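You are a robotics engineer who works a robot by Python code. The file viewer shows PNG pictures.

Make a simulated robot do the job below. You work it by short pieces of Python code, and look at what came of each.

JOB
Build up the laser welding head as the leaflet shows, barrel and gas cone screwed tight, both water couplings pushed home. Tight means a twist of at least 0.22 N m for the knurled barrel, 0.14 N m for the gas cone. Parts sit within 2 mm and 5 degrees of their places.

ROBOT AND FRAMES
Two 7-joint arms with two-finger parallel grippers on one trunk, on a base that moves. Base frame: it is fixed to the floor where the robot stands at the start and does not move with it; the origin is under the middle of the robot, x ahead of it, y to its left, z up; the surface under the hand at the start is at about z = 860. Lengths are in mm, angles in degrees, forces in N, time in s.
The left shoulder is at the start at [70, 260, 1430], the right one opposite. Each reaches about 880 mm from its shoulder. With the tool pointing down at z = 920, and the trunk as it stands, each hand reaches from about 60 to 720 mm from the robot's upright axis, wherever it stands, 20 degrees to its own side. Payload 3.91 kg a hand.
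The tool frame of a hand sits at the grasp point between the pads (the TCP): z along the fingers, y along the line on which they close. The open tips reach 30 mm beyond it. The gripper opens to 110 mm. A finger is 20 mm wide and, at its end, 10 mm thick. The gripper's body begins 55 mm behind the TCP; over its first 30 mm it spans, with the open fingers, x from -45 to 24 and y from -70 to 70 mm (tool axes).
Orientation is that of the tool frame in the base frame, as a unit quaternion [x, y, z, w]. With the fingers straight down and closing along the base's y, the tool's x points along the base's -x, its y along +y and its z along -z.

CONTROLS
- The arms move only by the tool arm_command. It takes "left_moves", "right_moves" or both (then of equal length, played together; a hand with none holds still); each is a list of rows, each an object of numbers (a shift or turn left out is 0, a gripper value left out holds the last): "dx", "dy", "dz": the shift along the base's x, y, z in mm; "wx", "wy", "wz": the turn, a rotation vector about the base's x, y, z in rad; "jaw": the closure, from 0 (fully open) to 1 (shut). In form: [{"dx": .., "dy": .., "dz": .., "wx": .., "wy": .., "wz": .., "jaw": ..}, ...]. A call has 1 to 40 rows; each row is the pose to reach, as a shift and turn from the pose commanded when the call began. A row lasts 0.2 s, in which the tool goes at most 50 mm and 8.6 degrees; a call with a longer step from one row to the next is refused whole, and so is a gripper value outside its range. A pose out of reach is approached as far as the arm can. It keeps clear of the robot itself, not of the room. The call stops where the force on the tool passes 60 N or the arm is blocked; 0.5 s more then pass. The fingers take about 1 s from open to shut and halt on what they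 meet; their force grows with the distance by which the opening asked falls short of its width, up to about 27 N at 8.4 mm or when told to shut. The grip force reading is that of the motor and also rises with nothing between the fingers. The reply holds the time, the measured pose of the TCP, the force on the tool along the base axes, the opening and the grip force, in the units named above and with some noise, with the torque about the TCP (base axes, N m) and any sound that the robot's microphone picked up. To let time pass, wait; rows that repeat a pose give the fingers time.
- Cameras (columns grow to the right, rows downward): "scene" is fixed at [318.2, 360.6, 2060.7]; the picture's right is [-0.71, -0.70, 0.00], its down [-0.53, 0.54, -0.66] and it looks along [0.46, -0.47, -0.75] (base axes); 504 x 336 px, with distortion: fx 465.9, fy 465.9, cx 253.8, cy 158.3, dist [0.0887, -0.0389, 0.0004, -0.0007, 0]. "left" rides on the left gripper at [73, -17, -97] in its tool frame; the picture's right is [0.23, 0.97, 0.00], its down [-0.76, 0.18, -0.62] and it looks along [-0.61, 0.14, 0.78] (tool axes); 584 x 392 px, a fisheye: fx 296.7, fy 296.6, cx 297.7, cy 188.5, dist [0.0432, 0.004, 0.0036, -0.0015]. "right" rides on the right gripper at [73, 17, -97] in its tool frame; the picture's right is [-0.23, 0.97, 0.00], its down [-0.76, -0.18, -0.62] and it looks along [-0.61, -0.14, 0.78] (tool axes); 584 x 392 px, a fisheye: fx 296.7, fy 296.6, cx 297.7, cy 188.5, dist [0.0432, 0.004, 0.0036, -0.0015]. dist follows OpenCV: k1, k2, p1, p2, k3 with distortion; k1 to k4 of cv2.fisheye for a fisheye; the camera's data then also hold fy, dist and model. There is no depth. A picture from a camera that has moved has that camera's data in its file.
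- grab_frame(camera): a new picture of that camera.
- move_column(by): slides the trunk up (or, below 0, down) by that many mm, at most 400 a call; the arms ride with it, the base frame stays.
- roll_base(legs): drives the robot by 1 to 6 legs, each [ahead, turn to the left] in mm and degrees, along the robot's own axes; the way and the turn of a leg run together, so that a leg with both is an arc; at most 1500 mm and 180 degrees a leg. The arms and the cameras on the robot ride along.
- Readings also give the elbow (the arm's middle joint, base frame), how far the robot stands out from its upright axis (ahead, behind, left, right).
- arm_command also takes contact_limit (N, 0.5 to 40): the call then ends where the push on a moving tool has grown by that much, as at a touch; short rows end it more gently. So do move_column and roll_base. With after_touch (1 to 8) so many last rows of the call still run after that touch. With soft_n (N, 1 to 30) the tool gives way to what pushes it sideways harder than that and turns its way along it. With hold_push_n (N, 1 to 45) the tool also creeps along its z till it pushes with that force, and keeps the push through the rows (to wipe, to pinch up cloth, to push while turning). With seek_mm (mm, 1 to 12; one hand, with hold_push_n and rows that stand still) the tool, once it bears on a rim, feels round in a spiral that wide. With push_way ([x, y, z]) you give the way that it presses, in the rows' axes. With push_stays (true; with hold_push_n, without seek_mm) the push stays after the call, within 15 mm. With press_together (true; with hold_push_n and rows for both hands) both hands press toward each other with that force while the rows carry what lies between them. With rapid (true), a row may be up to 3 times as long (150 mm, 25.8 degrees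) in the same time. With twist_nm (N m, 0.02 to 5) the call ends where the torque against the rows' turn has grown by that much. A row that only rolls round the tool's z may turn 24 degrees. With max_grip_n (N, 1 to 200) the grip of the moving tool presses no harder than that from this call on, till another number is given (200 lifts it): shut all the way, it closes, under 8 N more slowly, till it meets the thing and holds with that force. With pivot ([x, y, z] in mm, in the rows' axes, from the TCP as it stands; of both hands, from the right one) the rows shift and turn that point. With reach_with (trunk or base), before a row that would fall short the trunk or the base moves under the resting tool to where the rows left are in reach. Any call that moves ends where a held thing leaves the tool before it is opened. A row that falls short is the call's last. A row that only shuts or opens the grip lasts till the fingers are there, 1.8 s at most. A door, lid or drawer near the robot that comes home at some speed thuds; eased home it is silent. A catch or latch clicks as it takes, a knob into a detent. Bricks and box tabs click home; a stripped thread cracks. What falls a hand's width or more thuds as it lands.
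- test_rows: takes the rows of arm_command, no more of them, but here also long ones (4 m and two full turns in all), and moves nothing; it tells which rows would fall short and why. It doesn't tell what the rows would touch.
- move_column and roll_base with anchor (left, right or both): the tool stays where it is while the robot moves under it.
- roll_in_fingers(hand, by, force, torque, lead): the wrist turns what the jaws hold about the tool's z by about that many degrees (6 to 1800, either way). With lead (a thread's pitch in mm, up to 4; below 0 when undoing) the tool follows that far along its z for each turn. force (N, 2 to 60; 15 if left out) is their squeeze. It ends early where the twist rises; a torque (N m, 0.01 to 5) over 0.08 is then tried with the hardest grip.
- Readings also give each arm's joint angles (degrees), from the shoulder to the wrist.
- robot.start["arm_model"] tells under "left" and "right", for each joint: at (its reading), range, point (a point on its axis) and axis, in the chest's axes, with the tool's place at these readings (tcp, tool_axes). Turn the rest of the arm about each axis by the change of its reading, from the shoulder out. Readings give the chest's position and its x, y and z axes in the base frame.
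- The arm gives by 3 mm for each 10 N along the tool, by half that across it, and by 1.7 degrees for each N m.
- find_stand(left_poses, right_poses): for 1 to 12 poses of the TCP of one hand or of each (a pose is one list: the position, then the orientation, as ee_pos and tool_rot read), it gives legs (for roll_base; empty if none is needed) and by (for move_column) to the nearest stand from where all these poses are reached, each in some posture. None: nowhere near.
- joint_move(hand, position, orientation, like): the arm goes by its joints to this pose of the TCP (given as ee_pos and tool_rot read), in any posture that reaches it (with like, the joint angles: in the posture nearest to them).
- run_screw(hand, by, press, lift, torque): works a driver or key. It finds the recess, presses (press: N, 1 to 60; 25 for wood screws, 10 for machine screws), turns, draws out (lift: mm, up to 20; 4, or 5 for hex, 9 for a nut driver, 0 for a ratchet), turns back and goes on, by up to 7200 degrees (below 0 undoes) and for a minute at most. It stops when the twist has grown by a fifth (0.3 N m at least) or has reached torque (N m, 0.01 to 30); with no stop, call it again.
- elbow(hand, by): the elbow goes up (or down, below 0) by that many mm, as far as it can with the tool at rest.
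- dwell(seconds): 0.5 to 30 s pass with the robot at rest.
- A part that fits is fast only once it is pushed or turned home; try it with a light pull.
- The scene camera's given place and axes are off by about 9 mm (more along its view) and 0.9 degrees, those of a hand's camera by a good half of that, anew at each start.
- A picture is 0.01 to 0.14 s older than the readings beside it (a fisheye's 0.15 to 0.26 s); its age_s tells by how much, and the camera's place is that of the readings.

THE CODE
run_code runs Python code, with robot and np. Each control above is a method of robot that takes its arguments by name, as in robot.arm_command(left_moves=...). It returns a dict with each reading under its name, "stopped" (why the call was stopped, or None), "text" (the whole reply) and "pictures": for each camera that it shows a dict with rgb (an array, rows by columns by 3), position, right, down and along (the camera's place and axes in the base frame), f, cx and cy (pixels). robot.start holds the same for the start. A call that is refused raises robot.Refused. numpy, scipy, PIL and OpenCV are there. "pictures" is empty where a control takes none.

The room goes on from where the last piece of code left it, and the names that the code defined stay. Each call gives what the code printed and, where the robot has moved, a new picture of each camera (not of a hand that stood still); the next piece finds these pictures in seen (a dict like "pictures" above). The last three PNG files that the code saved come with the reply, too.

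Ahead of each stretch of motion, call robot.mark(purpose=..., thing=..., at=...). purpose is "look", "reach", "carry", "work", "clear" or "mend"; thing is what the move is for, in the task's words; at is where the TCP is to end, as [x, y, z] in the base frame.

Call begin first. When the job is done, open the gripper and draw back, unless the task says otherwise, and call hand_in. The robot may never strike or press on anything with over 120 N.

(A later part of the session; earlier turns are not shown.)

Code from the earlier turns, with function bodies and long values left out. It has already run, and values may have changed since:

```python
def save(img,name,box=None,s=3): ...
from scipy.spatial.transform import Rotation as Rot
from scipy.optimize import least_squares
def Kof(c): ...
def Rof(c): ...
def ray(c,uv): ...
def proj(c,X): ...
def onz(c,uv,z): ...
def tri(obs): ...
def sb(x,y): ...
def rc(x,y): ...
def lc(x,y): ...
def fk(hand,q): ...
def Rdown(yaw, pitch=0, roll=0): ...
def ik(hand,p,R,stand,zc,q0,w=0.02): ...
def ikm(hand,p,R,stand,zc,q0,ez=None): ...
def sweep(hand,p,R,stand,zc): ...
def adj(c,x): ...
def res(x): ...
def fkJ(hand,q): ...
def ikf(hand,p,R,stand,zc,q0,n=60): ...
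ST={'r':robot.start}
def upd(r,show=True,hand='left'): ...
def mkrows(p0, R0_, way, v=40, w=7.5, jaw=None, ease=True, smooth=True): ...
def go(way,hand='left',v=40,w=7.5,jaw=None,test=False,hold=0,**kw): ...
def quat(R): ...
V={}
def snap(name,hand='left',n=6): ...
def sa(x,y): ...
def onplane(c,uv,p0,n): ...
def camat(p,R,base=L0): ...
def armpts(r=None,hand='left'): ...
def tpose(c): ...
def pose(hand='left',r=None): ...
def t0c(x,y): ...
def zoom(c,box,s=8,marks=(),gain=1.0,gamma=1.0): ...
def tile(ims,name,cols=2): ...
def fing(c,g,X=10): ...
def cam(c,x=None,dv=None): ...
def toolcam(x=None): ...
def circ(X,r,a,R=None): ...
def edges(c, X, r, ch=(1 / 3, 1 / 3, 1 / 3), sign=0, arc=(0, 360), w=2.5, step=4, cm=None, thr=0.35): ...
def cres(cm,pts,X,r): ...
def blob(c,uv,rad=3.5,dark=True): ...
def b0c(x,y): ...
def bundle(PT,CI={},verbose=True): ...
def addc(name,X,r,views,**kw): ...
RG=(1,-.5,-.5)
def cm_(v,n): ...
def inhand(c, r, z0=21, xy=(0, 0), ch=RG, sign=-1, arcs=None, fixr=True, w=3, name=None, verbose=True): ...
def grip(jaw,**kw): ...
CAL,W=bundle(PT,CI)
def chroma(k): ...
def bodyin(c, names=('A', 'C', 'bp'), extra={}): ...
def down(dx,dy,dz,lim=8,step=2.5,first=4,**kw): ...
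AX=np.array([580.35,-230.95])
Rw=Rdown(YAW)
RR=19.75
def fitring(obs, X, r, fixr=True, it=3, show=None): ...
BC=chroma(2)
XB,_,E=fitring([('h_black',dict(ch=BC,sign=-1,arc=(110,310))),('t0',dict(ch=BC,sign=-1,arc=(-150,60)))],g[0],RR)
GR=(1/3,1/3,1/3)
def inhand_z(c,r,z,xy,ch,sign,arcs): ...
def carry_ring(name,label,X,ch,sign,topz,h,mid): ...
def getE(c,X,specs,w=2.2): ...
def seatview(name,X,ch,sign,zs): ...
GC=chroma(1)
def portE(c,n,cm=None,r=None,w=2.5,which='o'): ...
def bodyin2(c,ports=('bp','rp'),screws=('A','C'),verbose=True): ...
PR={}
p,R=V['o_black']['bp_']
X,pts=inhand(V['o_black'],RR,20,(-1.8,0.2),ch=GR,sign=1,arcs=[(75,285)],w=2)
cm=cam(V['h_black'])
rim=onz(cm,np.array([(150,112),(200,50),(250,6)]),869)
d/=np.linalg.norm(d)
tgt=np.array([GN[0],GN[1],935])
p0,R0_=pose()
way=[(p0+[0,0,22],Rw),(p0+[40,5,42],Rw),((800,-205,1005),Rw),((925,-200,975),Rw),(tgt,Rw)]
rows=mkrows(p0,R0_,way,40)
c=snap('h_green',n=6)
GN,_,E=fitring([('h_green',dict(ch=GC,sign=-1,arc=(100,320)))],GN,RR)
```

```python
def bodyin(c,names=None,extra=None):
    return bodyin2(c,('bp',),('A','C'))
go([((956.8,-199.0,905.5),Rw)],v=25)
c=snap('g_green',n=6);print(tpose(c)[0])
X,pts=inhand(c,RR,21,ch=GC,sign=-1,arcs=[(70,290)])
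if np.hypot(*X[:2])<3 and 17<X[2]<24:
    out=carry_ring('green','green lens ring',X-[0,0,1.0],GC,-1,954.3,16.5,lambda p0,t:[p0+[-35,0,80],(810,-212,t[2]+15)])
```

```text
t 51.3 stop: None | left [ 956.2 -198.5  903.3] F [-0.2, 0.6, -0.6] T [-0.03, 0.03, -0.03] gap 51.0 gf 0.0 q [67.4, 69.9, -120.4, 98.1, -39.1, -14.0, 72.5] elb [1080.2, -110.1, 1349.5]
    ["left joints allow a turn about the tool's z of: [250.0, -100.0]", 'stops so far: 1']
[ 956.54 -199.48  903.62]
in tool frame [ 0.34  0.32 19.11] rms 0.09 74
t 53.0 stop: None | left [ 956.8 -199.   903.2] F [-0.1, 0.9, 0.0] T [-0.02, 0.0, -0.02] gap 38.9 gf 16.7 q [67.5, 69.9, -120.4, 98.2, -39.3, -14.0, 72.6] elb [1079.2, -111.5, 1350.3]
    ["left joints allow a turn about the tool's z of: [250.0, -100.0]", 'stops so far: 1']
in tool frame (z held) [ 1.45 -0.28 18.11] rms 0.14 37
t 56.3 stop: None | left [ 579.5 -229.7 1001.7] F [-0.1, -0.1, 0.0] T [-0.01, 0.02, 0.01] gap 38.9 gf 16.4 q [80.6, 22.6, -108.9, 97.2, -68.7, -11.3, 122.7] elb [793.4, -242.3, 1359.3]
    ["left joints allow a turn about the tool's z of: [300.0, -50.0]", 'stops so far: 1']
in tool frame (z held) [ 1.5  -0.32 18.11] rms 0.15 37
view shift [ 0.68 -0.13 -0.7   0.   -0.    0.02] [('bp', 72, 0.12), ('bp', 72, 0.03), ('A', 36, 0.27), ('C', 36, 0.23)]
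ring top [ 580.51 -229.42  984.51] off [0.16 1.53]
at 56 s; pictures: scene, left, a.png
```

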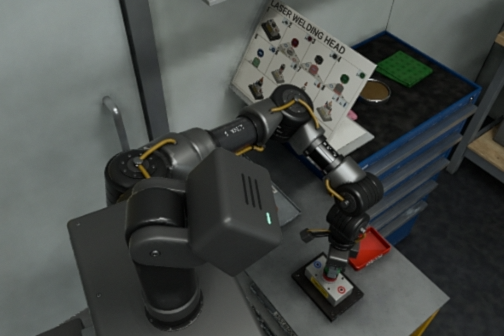

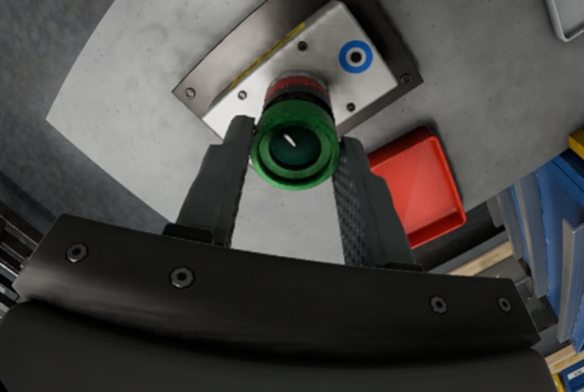

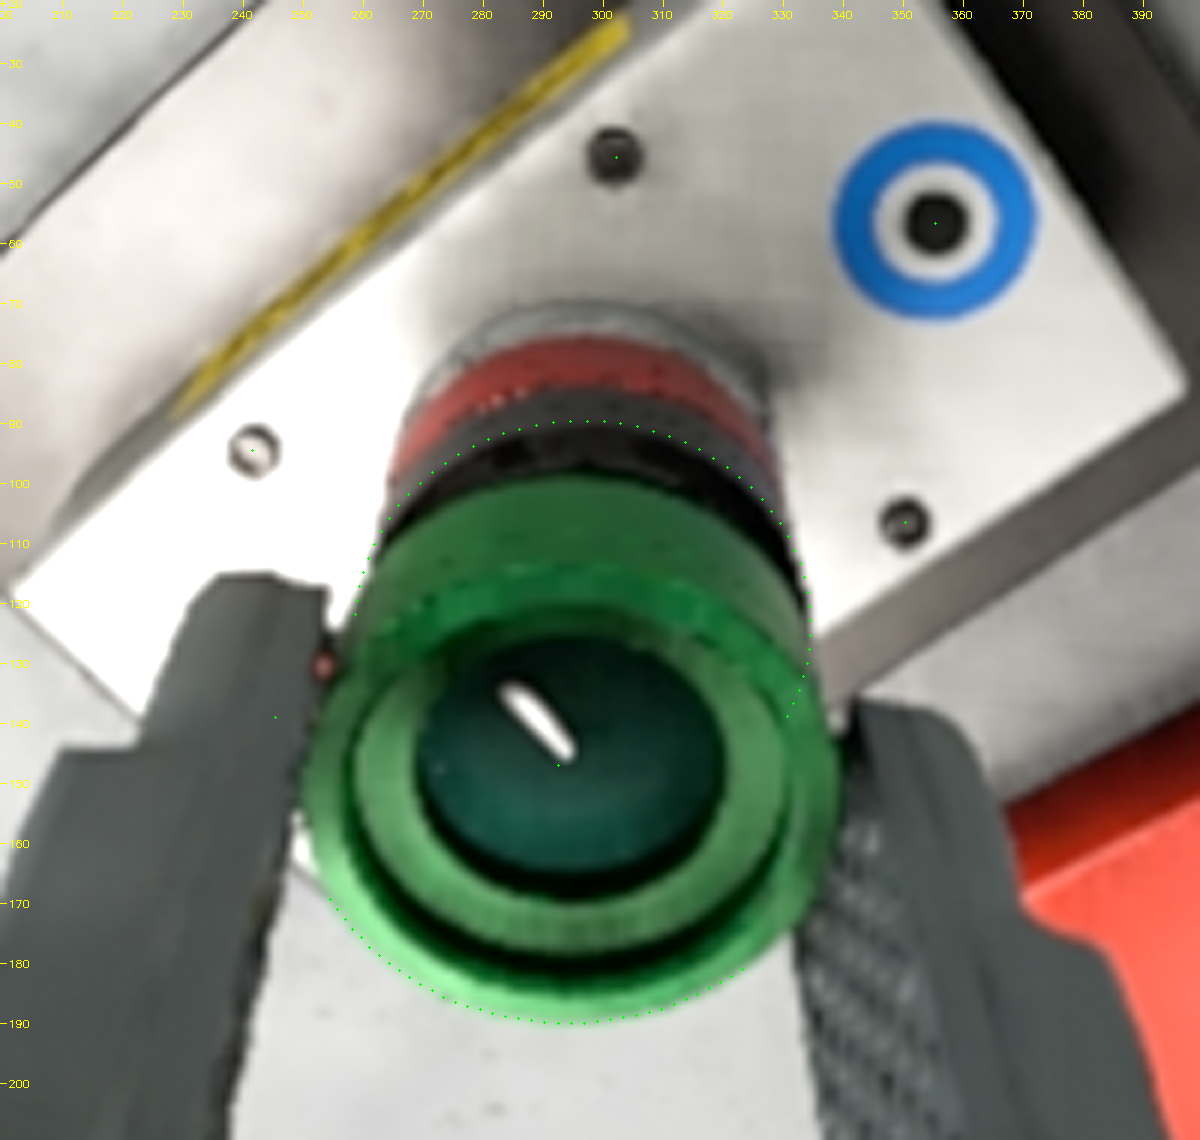

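```python
c=V['p_green'];Xf,pts=inhand(c,RR,19,(0.7,-0.2),ch=GC,sign=-1,arcs=[(70,290)],w=2)
Xg,pts=inhand_z(c,RR,19.1,(0.7,-0.2),GC,-1,[(70,290)])
p,R=bodyin2(c,('bp',),('A','B','C'));top=p+R@Xg;off=top[:2]-AX;print(top,off)
z0=ST['r']['left_ee_pos'][2]
r=down(-off[0],-off[1],20,first=3);print('went',z0-r['left_ee_pos'][2])
seatview('s_green',Xg,GC,-1,(927.5,941.7,954.3,970.3))
```

```text
in tool frame [-0.25  0.14 20.26] rms 0.2 74
in tool frame (z held) [ 0.69 -0.05 19.1 ] rms 0.31 74
view shift [ 0.69 -0.03 -0.54  0.   -0.01 -0.05] [('bp', 72, 0.11), ('bp', 72, 0.02), ('A', 36, 0.26), ('B', 36, 0.13), ('C', 36, 0.23)]
[ 579.95 -229.96  983.67] [-0.4   0.99]
t 58.4 stop: stopped in row 8 (left hand): the force on the tool changed by as much as was asked; the commanded pose now lies on the row's line, as far along as the tool got | left [ 579.8 -231.1  990.4] F [-0.2, -0.4, -1.0] T [0.0, 0.01, -0.03] gap 38.9 gf 16.1 q [79.2, 22.5, -109.2, 95.7, -67.8, -12.1, 121.3] elb [796.8, -240.9, 1350.3]
    ["left joints allow a turn about the tool's z of: [300.0, -50.0]", 'stops so far: 1', "stopped in row 8 (left hand): the force on the tool changed by as much as was asked; the commanded pose now lies on the row's line, as far along as the tool got"]
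went 11.300000000000068
view shift [-0.19 -0.08 -1.29  0.    0.01 -0.03] [('bp', 72, 0.12), ('bp', 72, 0.05), ('A', 36, 0.12), ('C', 36, 0.05)]
in tool frame (z held) [ 0.65 -0.04 19.1 ] rms 0.23 37
ring top [ 580.25 -230.39  970.44]
at 58 s; pictures: scene, left, a.png
```

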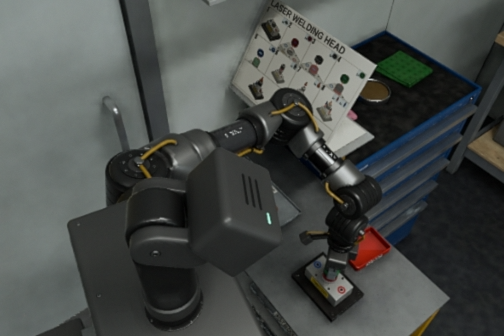

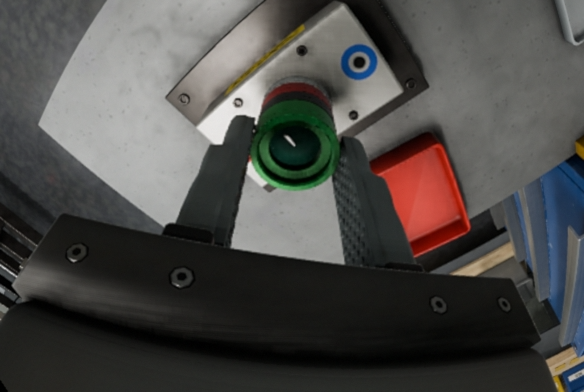

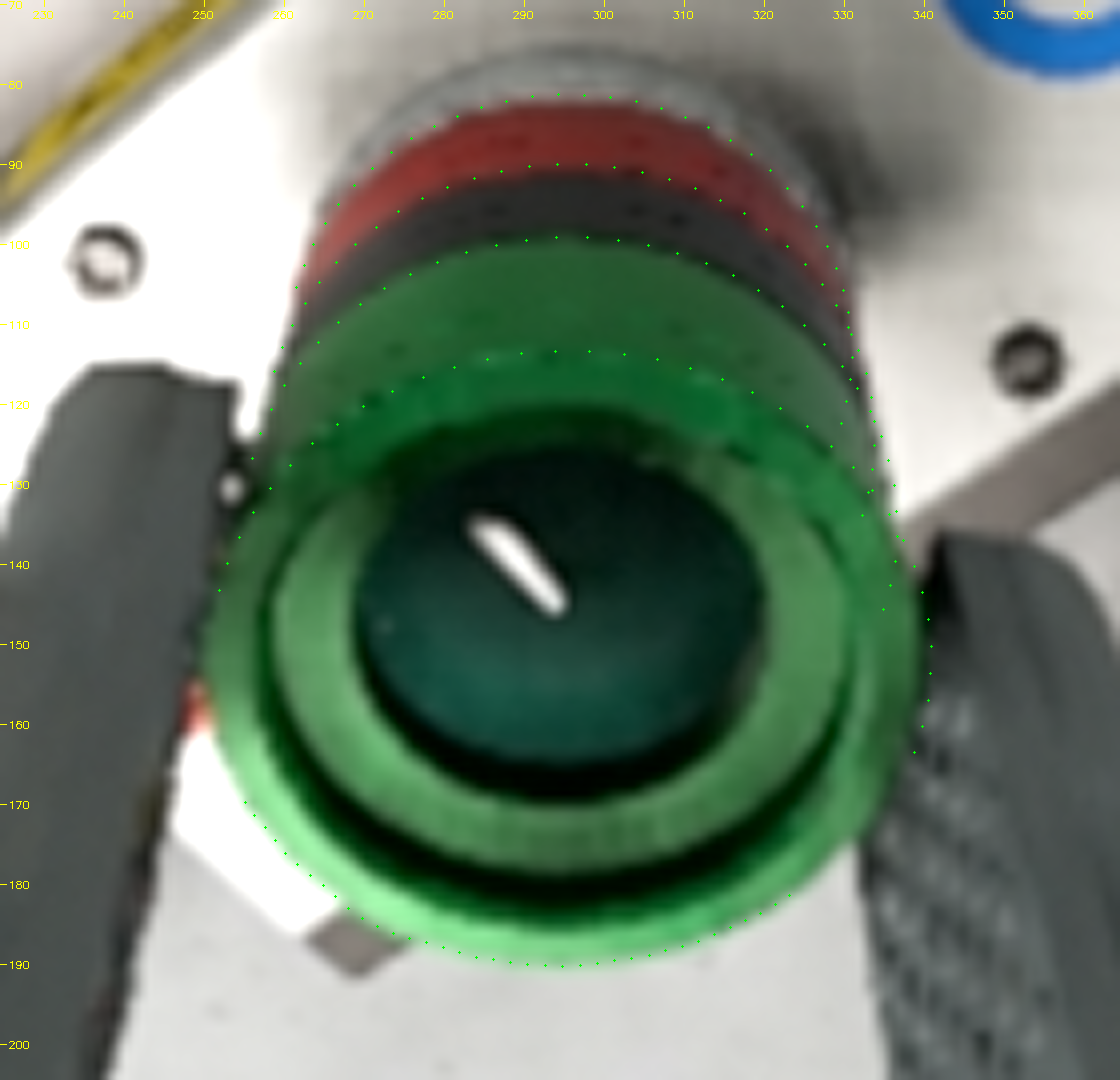

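```python
tile([zoom(V['h_green'],(430,105,584,240),6,[],1.6,.8),zoom(V['t0'],(385,50,480,145),8,[],1.4,.8),zoom(V['h_red'],(445,0,584,190),4,[],1.4,.8),zoom(V['h_black'],(330,155,480,255),6,[],1.6,.8)],'a.png')
```

```text
at 58 s; pictures: a.png
```

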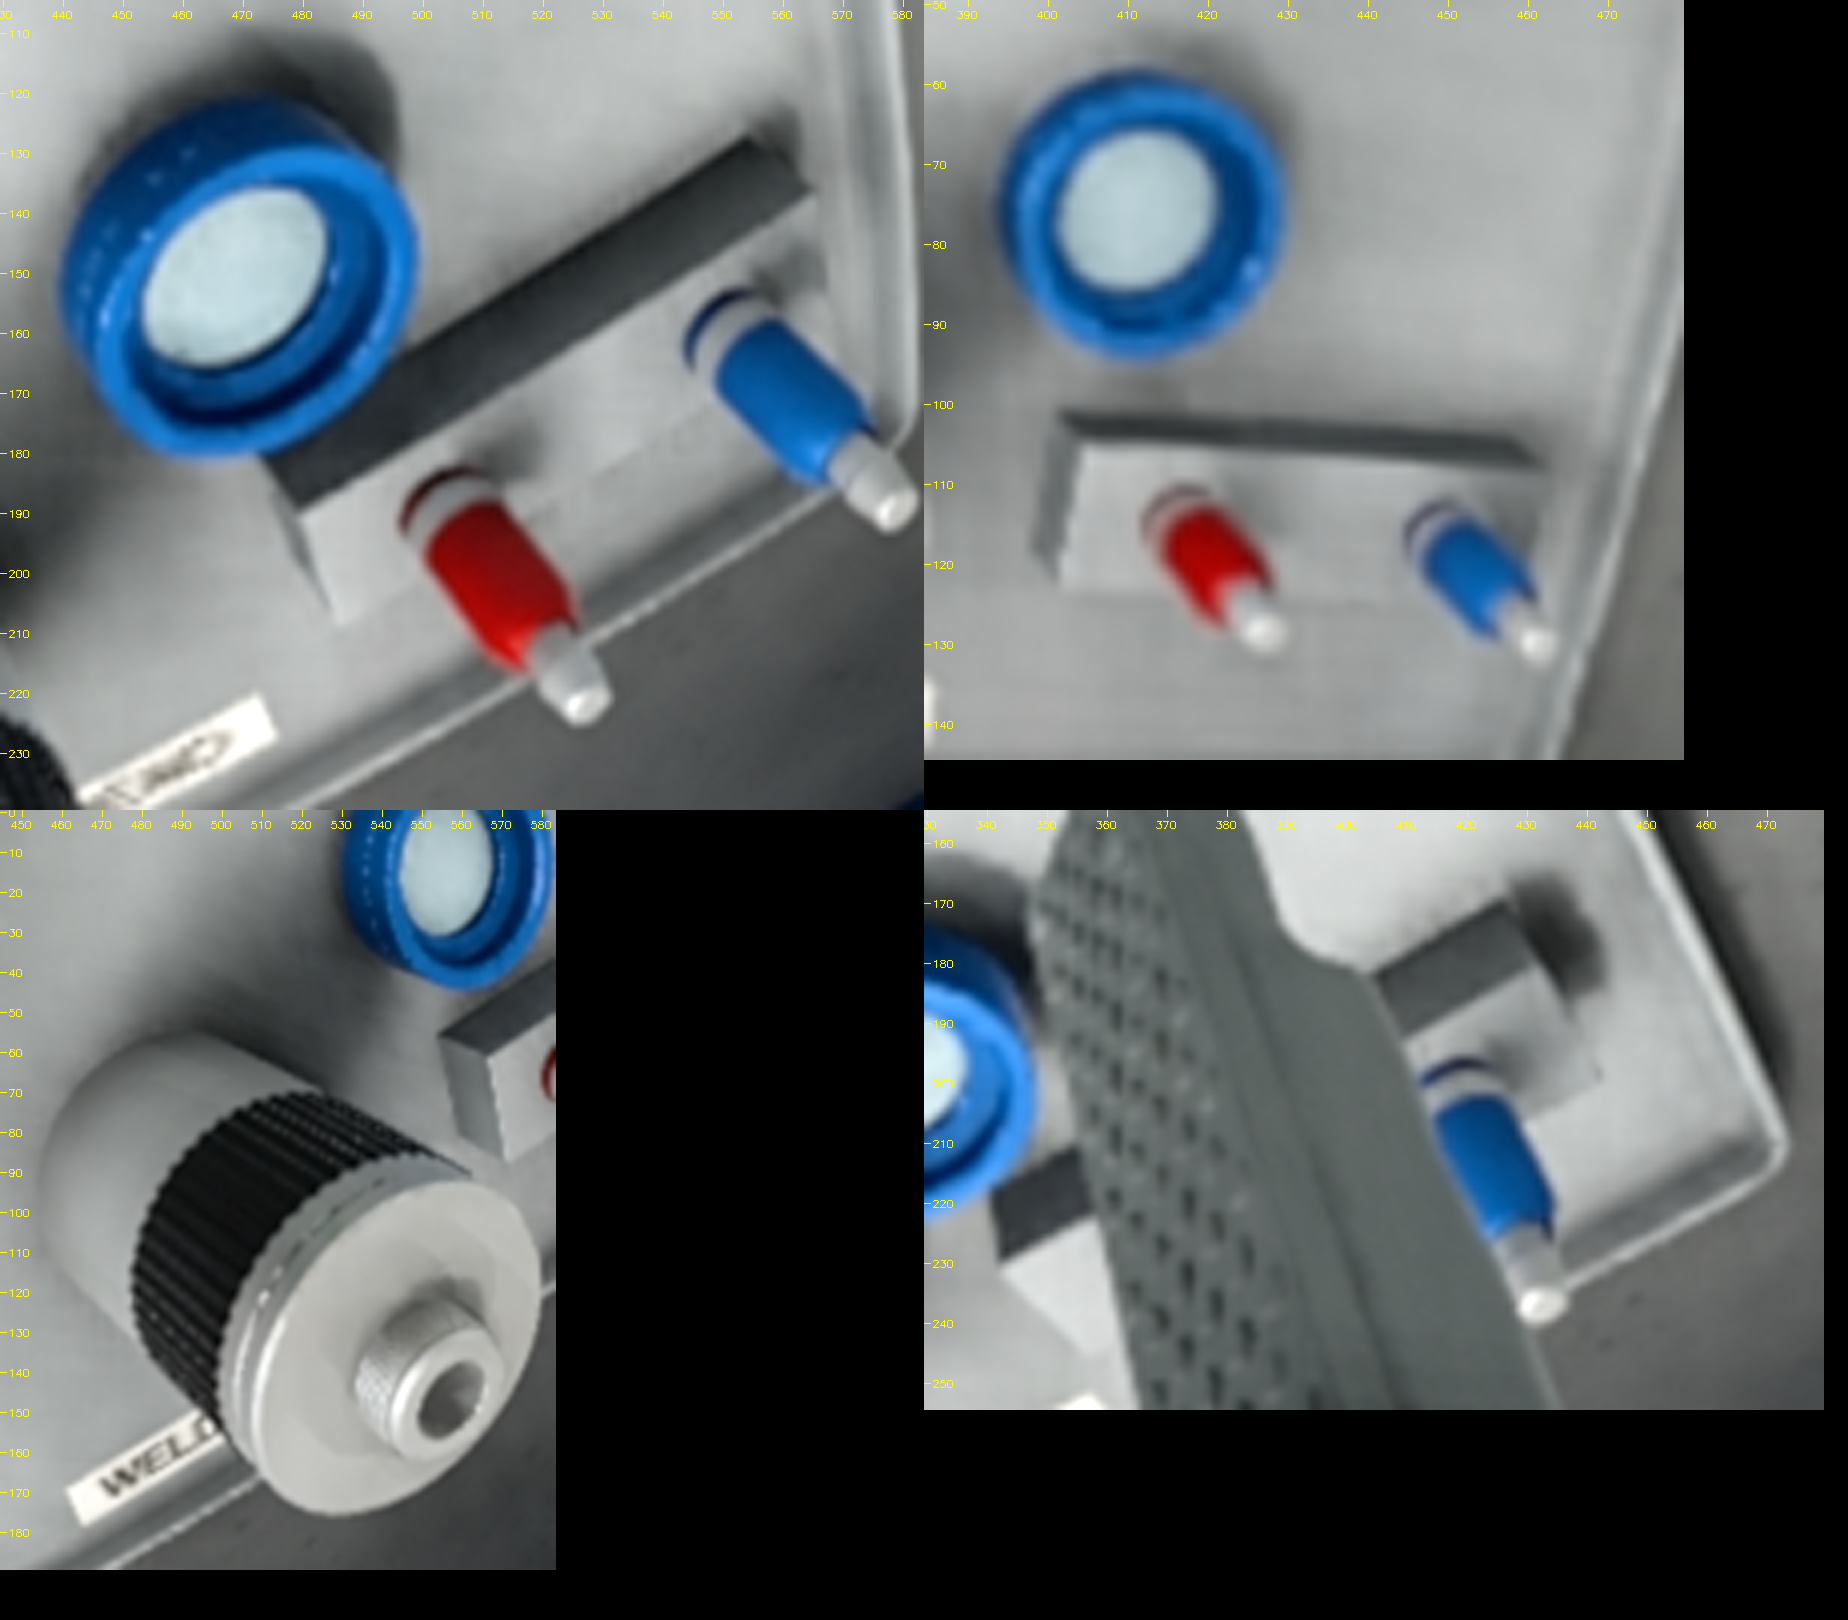

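```python
def T3(**o):
    X,e=tri([(cam(V[v]),u) for v,u in o.items()]);return X,np.round(e,2)
print('blk top FL',T3(h_green=(479.3,190),t0=(404.3,105.3),h_red=(566.5,61),h_black=(342.3,230)))
print('blk top FR',T3(h_green=(565,136.3),t0=(462.5,108),h_black=(431,180)))
print('blk bot FR',T3(h_green=(554.5,127),t0=(458,104),h_black=(426,169.5)))
print('blk top BL',T3(h_green=(486,209),t0=(401.7,122.7),h_red=(571.5,87)))
print('red tip',T3(h_green=(526.5,222),t0=(427.2,128.6)))
print('blue tip',T3(h_green=(578.3,189.3),t0=(461.2,129.8),h_black=(432.7,236.8)))
print('stub',T3(h_red=(557,147),t0=t0c(644,488)))
print('barrel top',T3(h_red=(544.5,135),t0=t0c(635,464)))
XB,_,E=fitring([('h_black',dict(ch=BC,sign=-1,arc=(110,310))),('t0',dict(ch=BC,sign=-1,arc=(-150,60))),('h_green',dict(ch=BC,sign=-1,arc=(-170,-10)))],XB,RR)
```

```text
blk top FL (array([1012.35, -332.57,  876.36]), array([1.21, 0.8 , 0.46, 1.16]))
blk top FR (array([1090.51, -342.83,  876.79]), array([1.48, 1.27, 0.9 ]))
blk bot FR (array([1091.2 , -343.48,  863.06]), array([1.28, 1.37, 0.68]))
blk top BL (array([1008.03, -353.12,  879.89]), array([0.6 , 0.34, 0.26]))
red tip (array([1026.61, -344.87,  915.02]), array([0.47, 0.47]))
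blue tip (array([1071.38, -352.57,  912.93]), array([1.31, 1.12, 0.86]))
stub (array([ 946.45, -312.65,  944.77]), array([0.25, 0.25]))
barrel top (array([ 946.41, -311.3 ,  934.25]), array([0.18, 0.18]))
ring [1021.31 -298.38  878.55] 19.75 rms 0.69 124
at 58 s; pictures: none, as the robot has not moved
```

```python
robot.mark(purpose='clear',thing='green lens ring',at=[580,-231,1015])
grip(0.535)
c=snap('o_green',n=4);p,R=bodyin2(c,('bp',),('A','C'));X,pts=inhand(c,RR,19.5,(0.3,0),ch=GC,sign=-1,arcs=[(70,290)]);print('green',p+R@X)
Rb_=Rdown(-125)
p0,_=pose();tgt=np.array([XB[0],XB[1],940])
robot.mark(purpose='reach',thing='blue window ring',at=[float(XB[0]),float(XB[1]),901])
way=[(p0+[0,0,22],Rw),(p0+[40,0,40],Rw),((820,-245,1020),Rdown(-138)),((995,-280,1000),Rb_),((1020,-296,965),Rb_),(tgt,Rb_)]
tt=go(way,test=True);print(tt)
if tt.startswith('every'):
    go(way,v=40)
    c=snap('h_blue',n=6)
    XB2,_,E=fitring([('h_blue',dict(ch=BC,sign=-1,arc=(125,345)))],XB,RR)
    tile([zoom(c,(100,20,500,260),3,[proj(cam(c),circ(XB2,RR,np.arange(0,360,5.)))],1.3,.8)],'a.png',1)
```

```text
t 58.9 stop: None | left [ 580.2 -230.   990.6] F [-0.8, 0.4, 0.6] T [0.04, -0.02, -0.03] gap 50.8 gf 0.0 q [79.2, 22.6, -109.2, 95.8, -67.8, -12.2, 121.4] elb [796.8, -240.9, 1350.3]
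    ["left joints allow a turn about the tool's z of: [300.0, -50.0]", 'stops so far: 1']
view shift [-0.68  0.03 -0.47  0.    0.01 -0.02] [('bp', 72, 0.09), ('bp', 72, 0.09), ('A', 36, 0.35), ('C', 36, 0.13)]
in tool frame [-0.81  0.38 19.93] rms 0.17 74
green [ 579.44 -231.12  969.39]
every row is in reach
t 62.4 stop: None | left [1020.5 -297.2  940.7] F [0.4, -0.3, 0.0] T [0.01, 0.03, 0.01] gap 50.8 gf 0.1 q [73.0, 68.0, -116.0, 75.9, -47.9, 3.5, 84.6] elb [1068.0, -129.0, 1363.1]
    ["left joints allow a turn about the tool's z of: [260.0, -90.0]", 'stops so far: 1']
ring [1019.67 -297.5   880.86] 19.75 rms 0.19 55
at 62 s; pictures: scene, left, a.png
```

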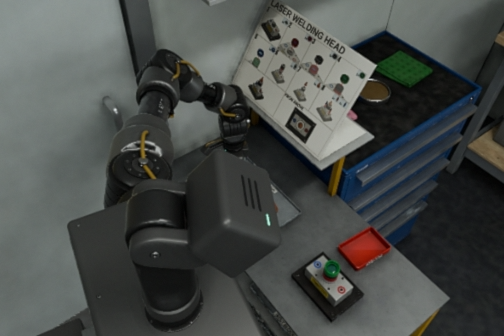

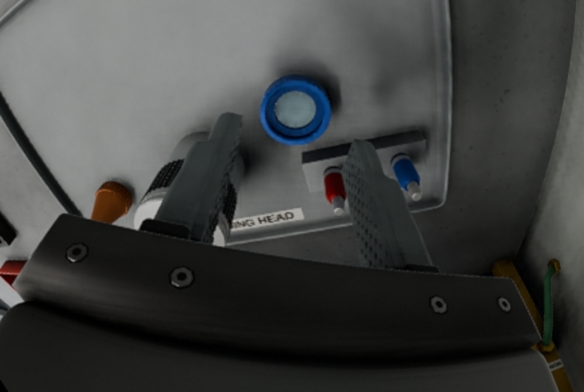

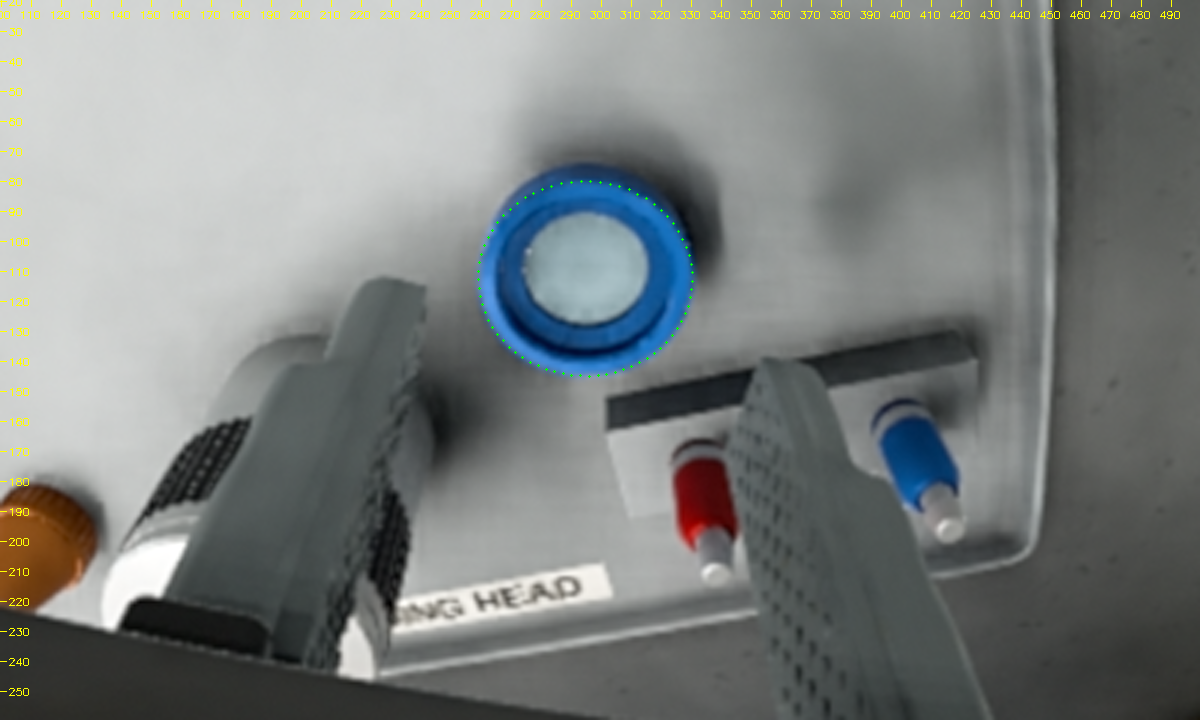

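```python
go([((1019.9,-297.6,902.3),Rb_)],v=25)
c=snap('g_blue',n=6);print(tpose(c)[0])
X,pts=inhand(c,RR,21,ch=BC,sign=-1,arcs=[(70,290)])
if np.hypot(*X[:2])<3 and 18.5<X[2]<24:
    r=grip(1.0,max_grip_n=20)
    if 35<r['left_finger_gap']<42:
        c=snap('c_blue',n=4);X,pts=inhand_z(c,RR,X[2],(X[0],0.2),BC,-1,[(70,290)])
        p0,_=pose();tgt=np.r_[AX,969.8+12+4.5+9]-Rw@X
        robot.mark(purpose='carry',thing='blue window ring',at=[float(v) for v in tgt-[0,0,13.5]])
        go([(p0+[0,0,35],Rb_),(p0+[-8,22,90],Rb_),((930,-245,1025),Rdown(-132)),((tgt[0]+100,tgt[1]+1,tgt[2]+14),Rw),((tgt[0]+22,tgt[1],tgt[2]+9),Rw),(tgt,Rw)],v=36)
        c=snap('p_blue',n=8);Xb,pts=inhand_z(c,RR,X[2],X[:2],BC,-1,[(70,290)])
        p,R=bodyin2(c,('bp',),('A','B','C'));top=p+R@Xb;off=top[:2]-AX;print('ring top',top,'off',off)
        cm=cam(dict(c,tp=(p,R)))
        tile([zoom(c,(200,20,400,210),6,[pts,proj(cm,circ(np.r_[AX,969.8],RR,np.arange(-70,130,4.))),proj(cm,np.array([W[n] for n in('rp','bp','A','B','C','D')]))],1.4,.8)],'a.png',1)
```

```text
t 63.5 stop: None | left [1020.7 -298.7  901.4] F [-0.3, 0.3, -0.4] T [0.01, 0.02, -0.03] gap 50.8 gf 0.0 q [66.6, 64.2, -115.7, 70.0, -42.4, 4.8, 84.3] elb [1052.0, -135.8, 1337.2]
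    ["left joints allow a turn about the tool's z of: [270.0, -100.0]", 'stops so far: 1']
[1020.39 -298.44  901.31]
in tool frame [-0.04  0.3  22.15] rms 0.12 74
t 64.7 stop: None | left [1020.5 -297.5  900.7] F [0.1, 0.4, 0.5] T [-0.01, -0.02, 0.0] gap 39.0 gf 18.3 q [66.7, 64.3, -115.7, 70.1, -42.5, 4.7, 84.3] elb [1054.5, -135.8, 1337.6]
    ["left joints allow a turn about the tool's z of: [270.0, -100.0]", 'stops so far: 1']
in tool frame (z held) [-0.14  0.   22.15] rms 0.11 55
t 68.6 stop: None | left [ 582.4 -231.3 1018. ] F [0.3, 0.7, -0.7] T [-0.02, 0.0, 0.03] gap 39.0 gf 18.0 q [81.8, 23.7, -107.0, 99.5, -71.3, -10.7, 124.0] elb [798.9, -243.6, 1360.6]
    ["left joints allow a turn about the tool's z of: [310.0, -50.0]", 'stops so far: 1']
in tool frame (z held) [-0.06  0.07 22.15] rms 0.19 74
view shift [ 0.51  1.61 -1.02  0.01 -0.01 -0.05] [('bp', 72, 0.08), ('bp', 72, 0.01), ('A', 36, 0.29), ('B', 36, 0.1), ('C', 36, 0.16)]
ring top [ 581.78 -230.32  996.25] off [1.43 0.63]
at 69 s; pictures: scene, left, a.png
```

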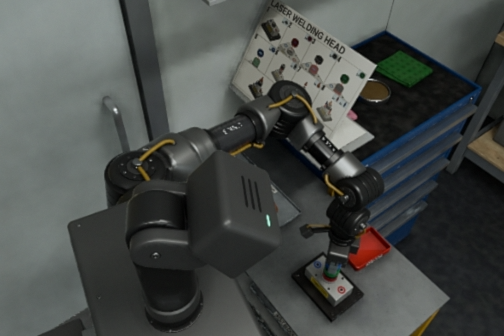

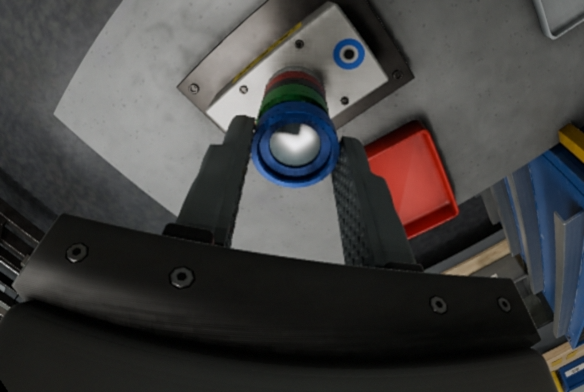

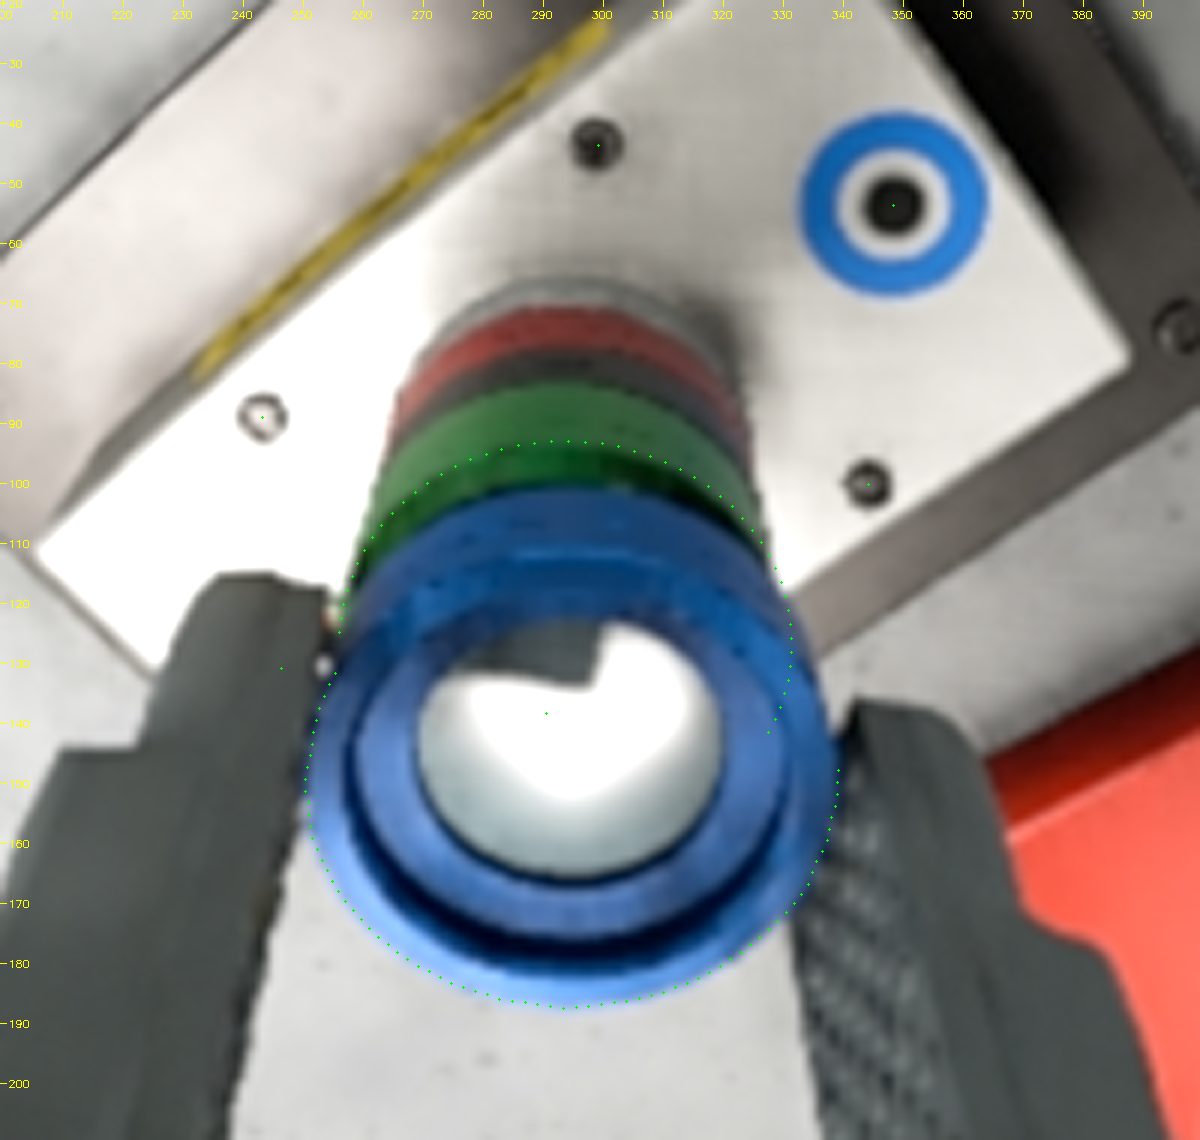

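```python
z0=ST['r']['left_ee_pos'][2]
r=down(-1.6,-0.7,21,first=3);print('went',z0-r['left_ee_pos'][2])
seatview('s_blue',Xb,BC,-1,(927.5,941.7,954.3,969.8,981))
```

```text
t 70.6 stop: stopped in row 7 (left hand): the force on the tool changed by as much as was asked; the commanded pose now lies on the row's line, as far along as the tool got | left [ 578.4 -232.3 1003.8] F [1.2, 0.5, 0.5] T [0.0, -0.02, 0.01] gap 39.0 gf 18.2 q [80.8, 22.8, -108.6, 97.4, -69.2, -11.2, 122.8] elb [796.4, -243.3, 1356.9]
    ["left joints allow a turn about the tool's z of: [300.0, -50.0]", 'stops so far: 1', "stopped in row 7 (left hand): the force on the tool changed by as much as was asked; the commanded pose now lies on the row's line, as far along as the tool got"]
went 14.200000000000045
view shift [-1.05  0.93 -0.58  0.01  0.01  0.02] [('bp', 72, 0.12), ('bp', 72, -0.0), ('A', 36, 0.34), ('C', 36, 0.13)]
in tool frame (z held) [-0.1  -0.05 22.15] rms 0.12 37
ring top [ 578.76 -230.86  981.65]
at 71 s; pictures: scene, left, a.png
```

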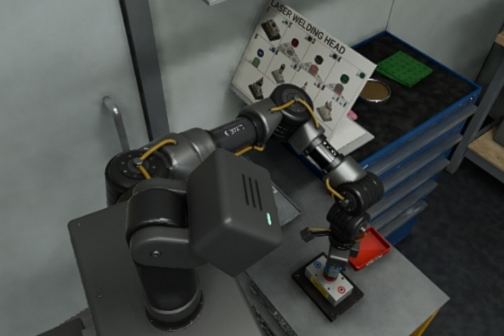

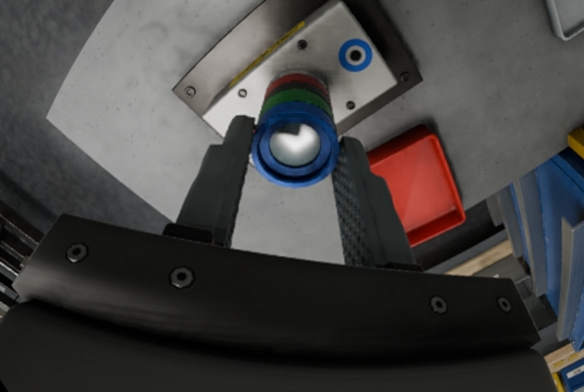

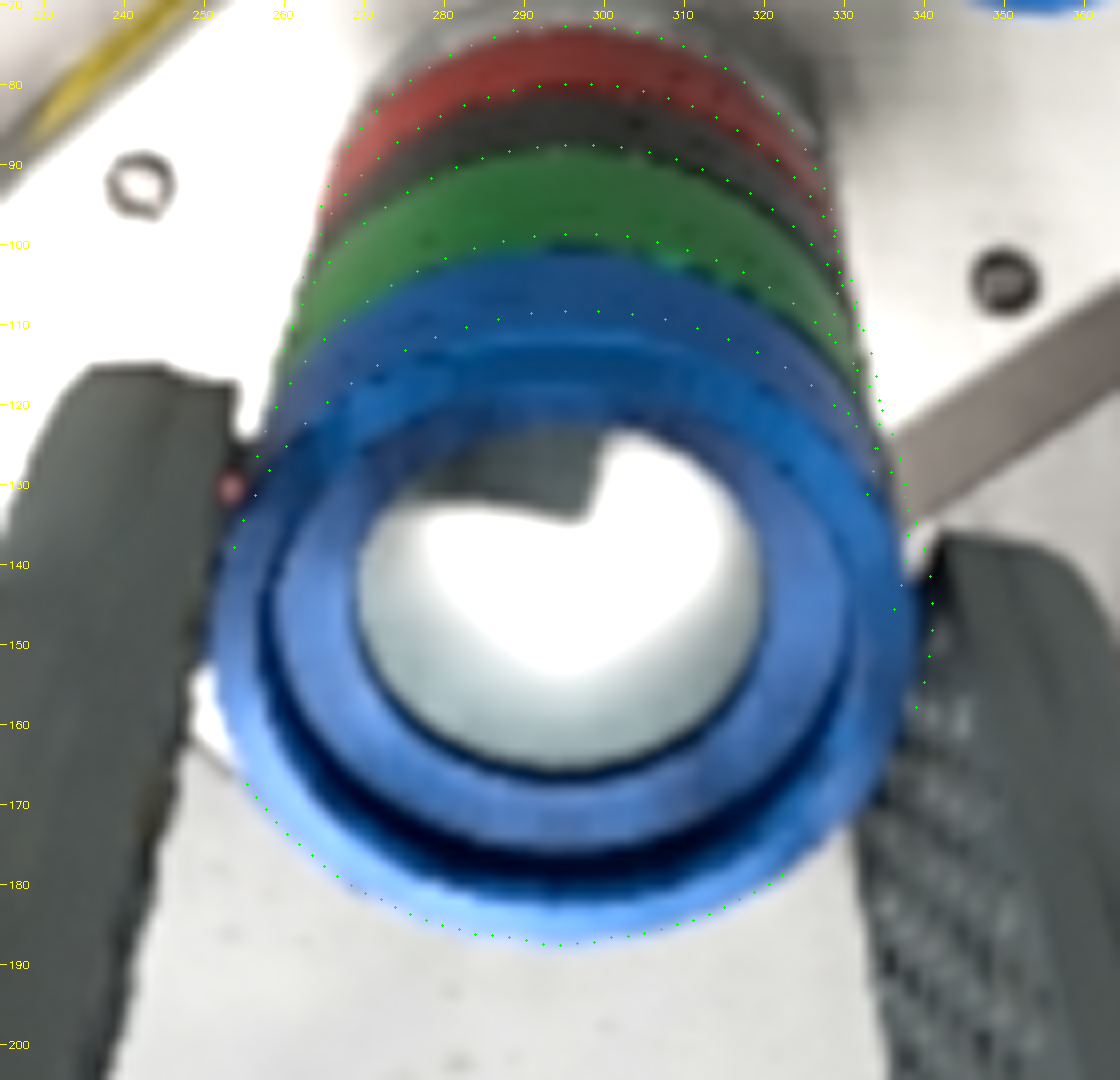

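```python
r=upd(robot.arm_command(left_moves=[dict(dx=1.5,dy=0.1,dz=0),dict(dx=1.5,dy=.1,dz=-1.2)]))
seatview('s2_blue',Xb,BC,-1,(927.5,941.7,954.3,969.8,981.6))
```

```text
t 71.3 stop: None | left [ 580.  -231.9 1003.4] F [-0.9, -1.1, 2.0] T [0.0, 0.02, 0.0] gap 39.0 gf 18.0 q [80.8, 23.0, -108.5, 97.5, -69.1, -11.3, 122.7] elb [794.8, -240.5, 1357.1]
    ["left joints allow a turn about the tool's z of: [300.0, -50.0]", 'stops so far: 1']
view shift [-0.55  0.16 -0.73  0.    0.01  0.01] [('bp', 72, 0.13), ('bp', 72, 0.01), ('A', 36, 0.23), ('C', 36, 0.06)]
in tool frame (z held) [-0.11 -0.04 22.15] rms 0.11 37
ring top [ 579.03 -231.23  981.52]
at 71 s; pictures: scene, a.png
```

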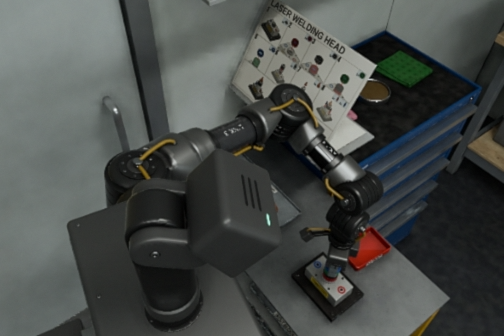

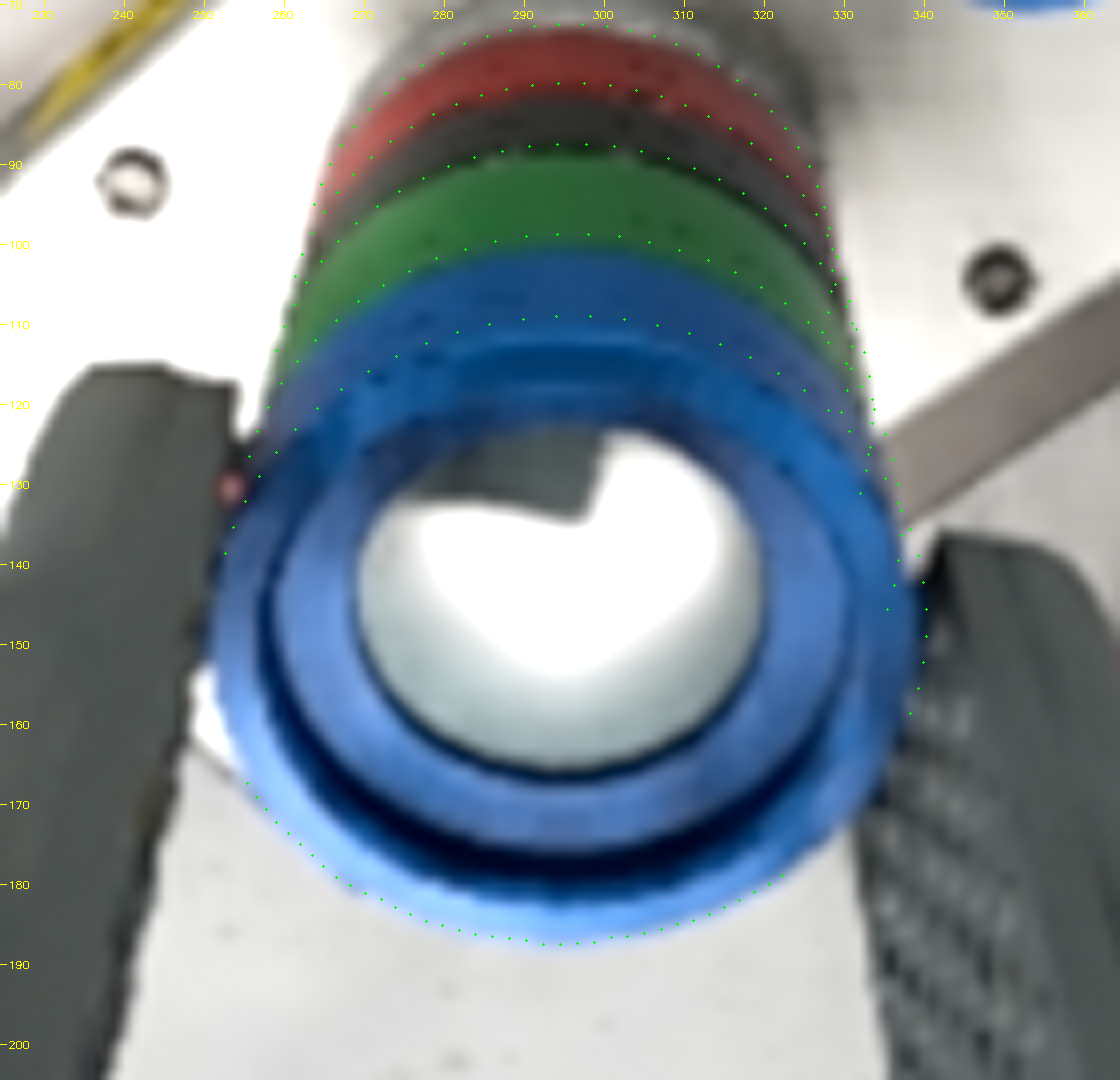

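```python
robot.mark(purpose='clear',thing='blue window ring',at=[580,-231,1028])
grip(0.535)
c=snap('o_blue',n=6);p,R=bodyin2(c,('bp',),('A','C'));X,pts=inhand(c,RR,22,(0,0),ch=BC,sign=-1,arcs=[(70,290)]);STK=p+R@X;print('blue',STK)
p0,R0_=pose();tgt=np.array([946.4,-312,985])
robot.mark(purpose='reach',thing='knurled barrel',at=[946.4,-312,922])
way=[(p0+[0,0,22],Rw),(p0+[45,-5,36],Rw),((900,-300,1015),Rw),(tgt,Rw)]
rows=mkrows(p0,R0_,way,40)
for i,rw in enumerate(rows):
    if i>=2: rw['jaw']=0.38
print(robot.test_rows(left_moves=rows)['text'])
upd(robot.arm_command(left_moves=rows))
c=snap('h_bar',n=6)
tile([zoom(c,(200,30,400,220),6,[proj(cam(c),circ((946.4,-312,934.3),24,np.arange(0,360,5.))),proj(cam(c),circ((946.4,-312,944.8),8.5,np.arange(0,360,10.)))],1.1,.9)],'a.png',1)
```

```text
t 72.1 stop: None | left [ 579.2 -231.1 1001.9] F [0.5, -0.6, 0.1] T [0.0, -0.01, 0.01] gap 50.9 gf 0.2 q [80.6, 22.8, -108.6, 97.0, -69.2, -11.0, 122.5] elb [793.6, -240.9, 1355.8]
    ["left joints allow a turn about the tool's z of: [300.0, -50.0]", 'stops so far: 1']
view shift [-1.28  1.65 -1.13 -0.    0.01 -0.08] [('bp', 72, 0.11), ('bp', 72, 0.03), ('A', 36, 0.08), ('C', 36, 0.14)]
in tool frame [-1.12  0.3  19.89] rms 0.2 74
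blue [ 579.26 -231.72  981.63]
every row is in reach
t 75.0 stop: None | left [ 946.6 -307.8  983. ] F [0.5, -0.9, 0.6] T [0.02, -0.01, -0.01] gap 67.8 gf 0.1 q [79.4, 65.7, -113.8, 86.2, -55.7, -2.2, 69.6] elb [1056.0, -144.3, 1381.6]
    ["left joints allow a turn about the tool's z of: [250.0, -100.0]", 'stops so far: 1']
at 75 s; pictures: scene, left, a.png
```

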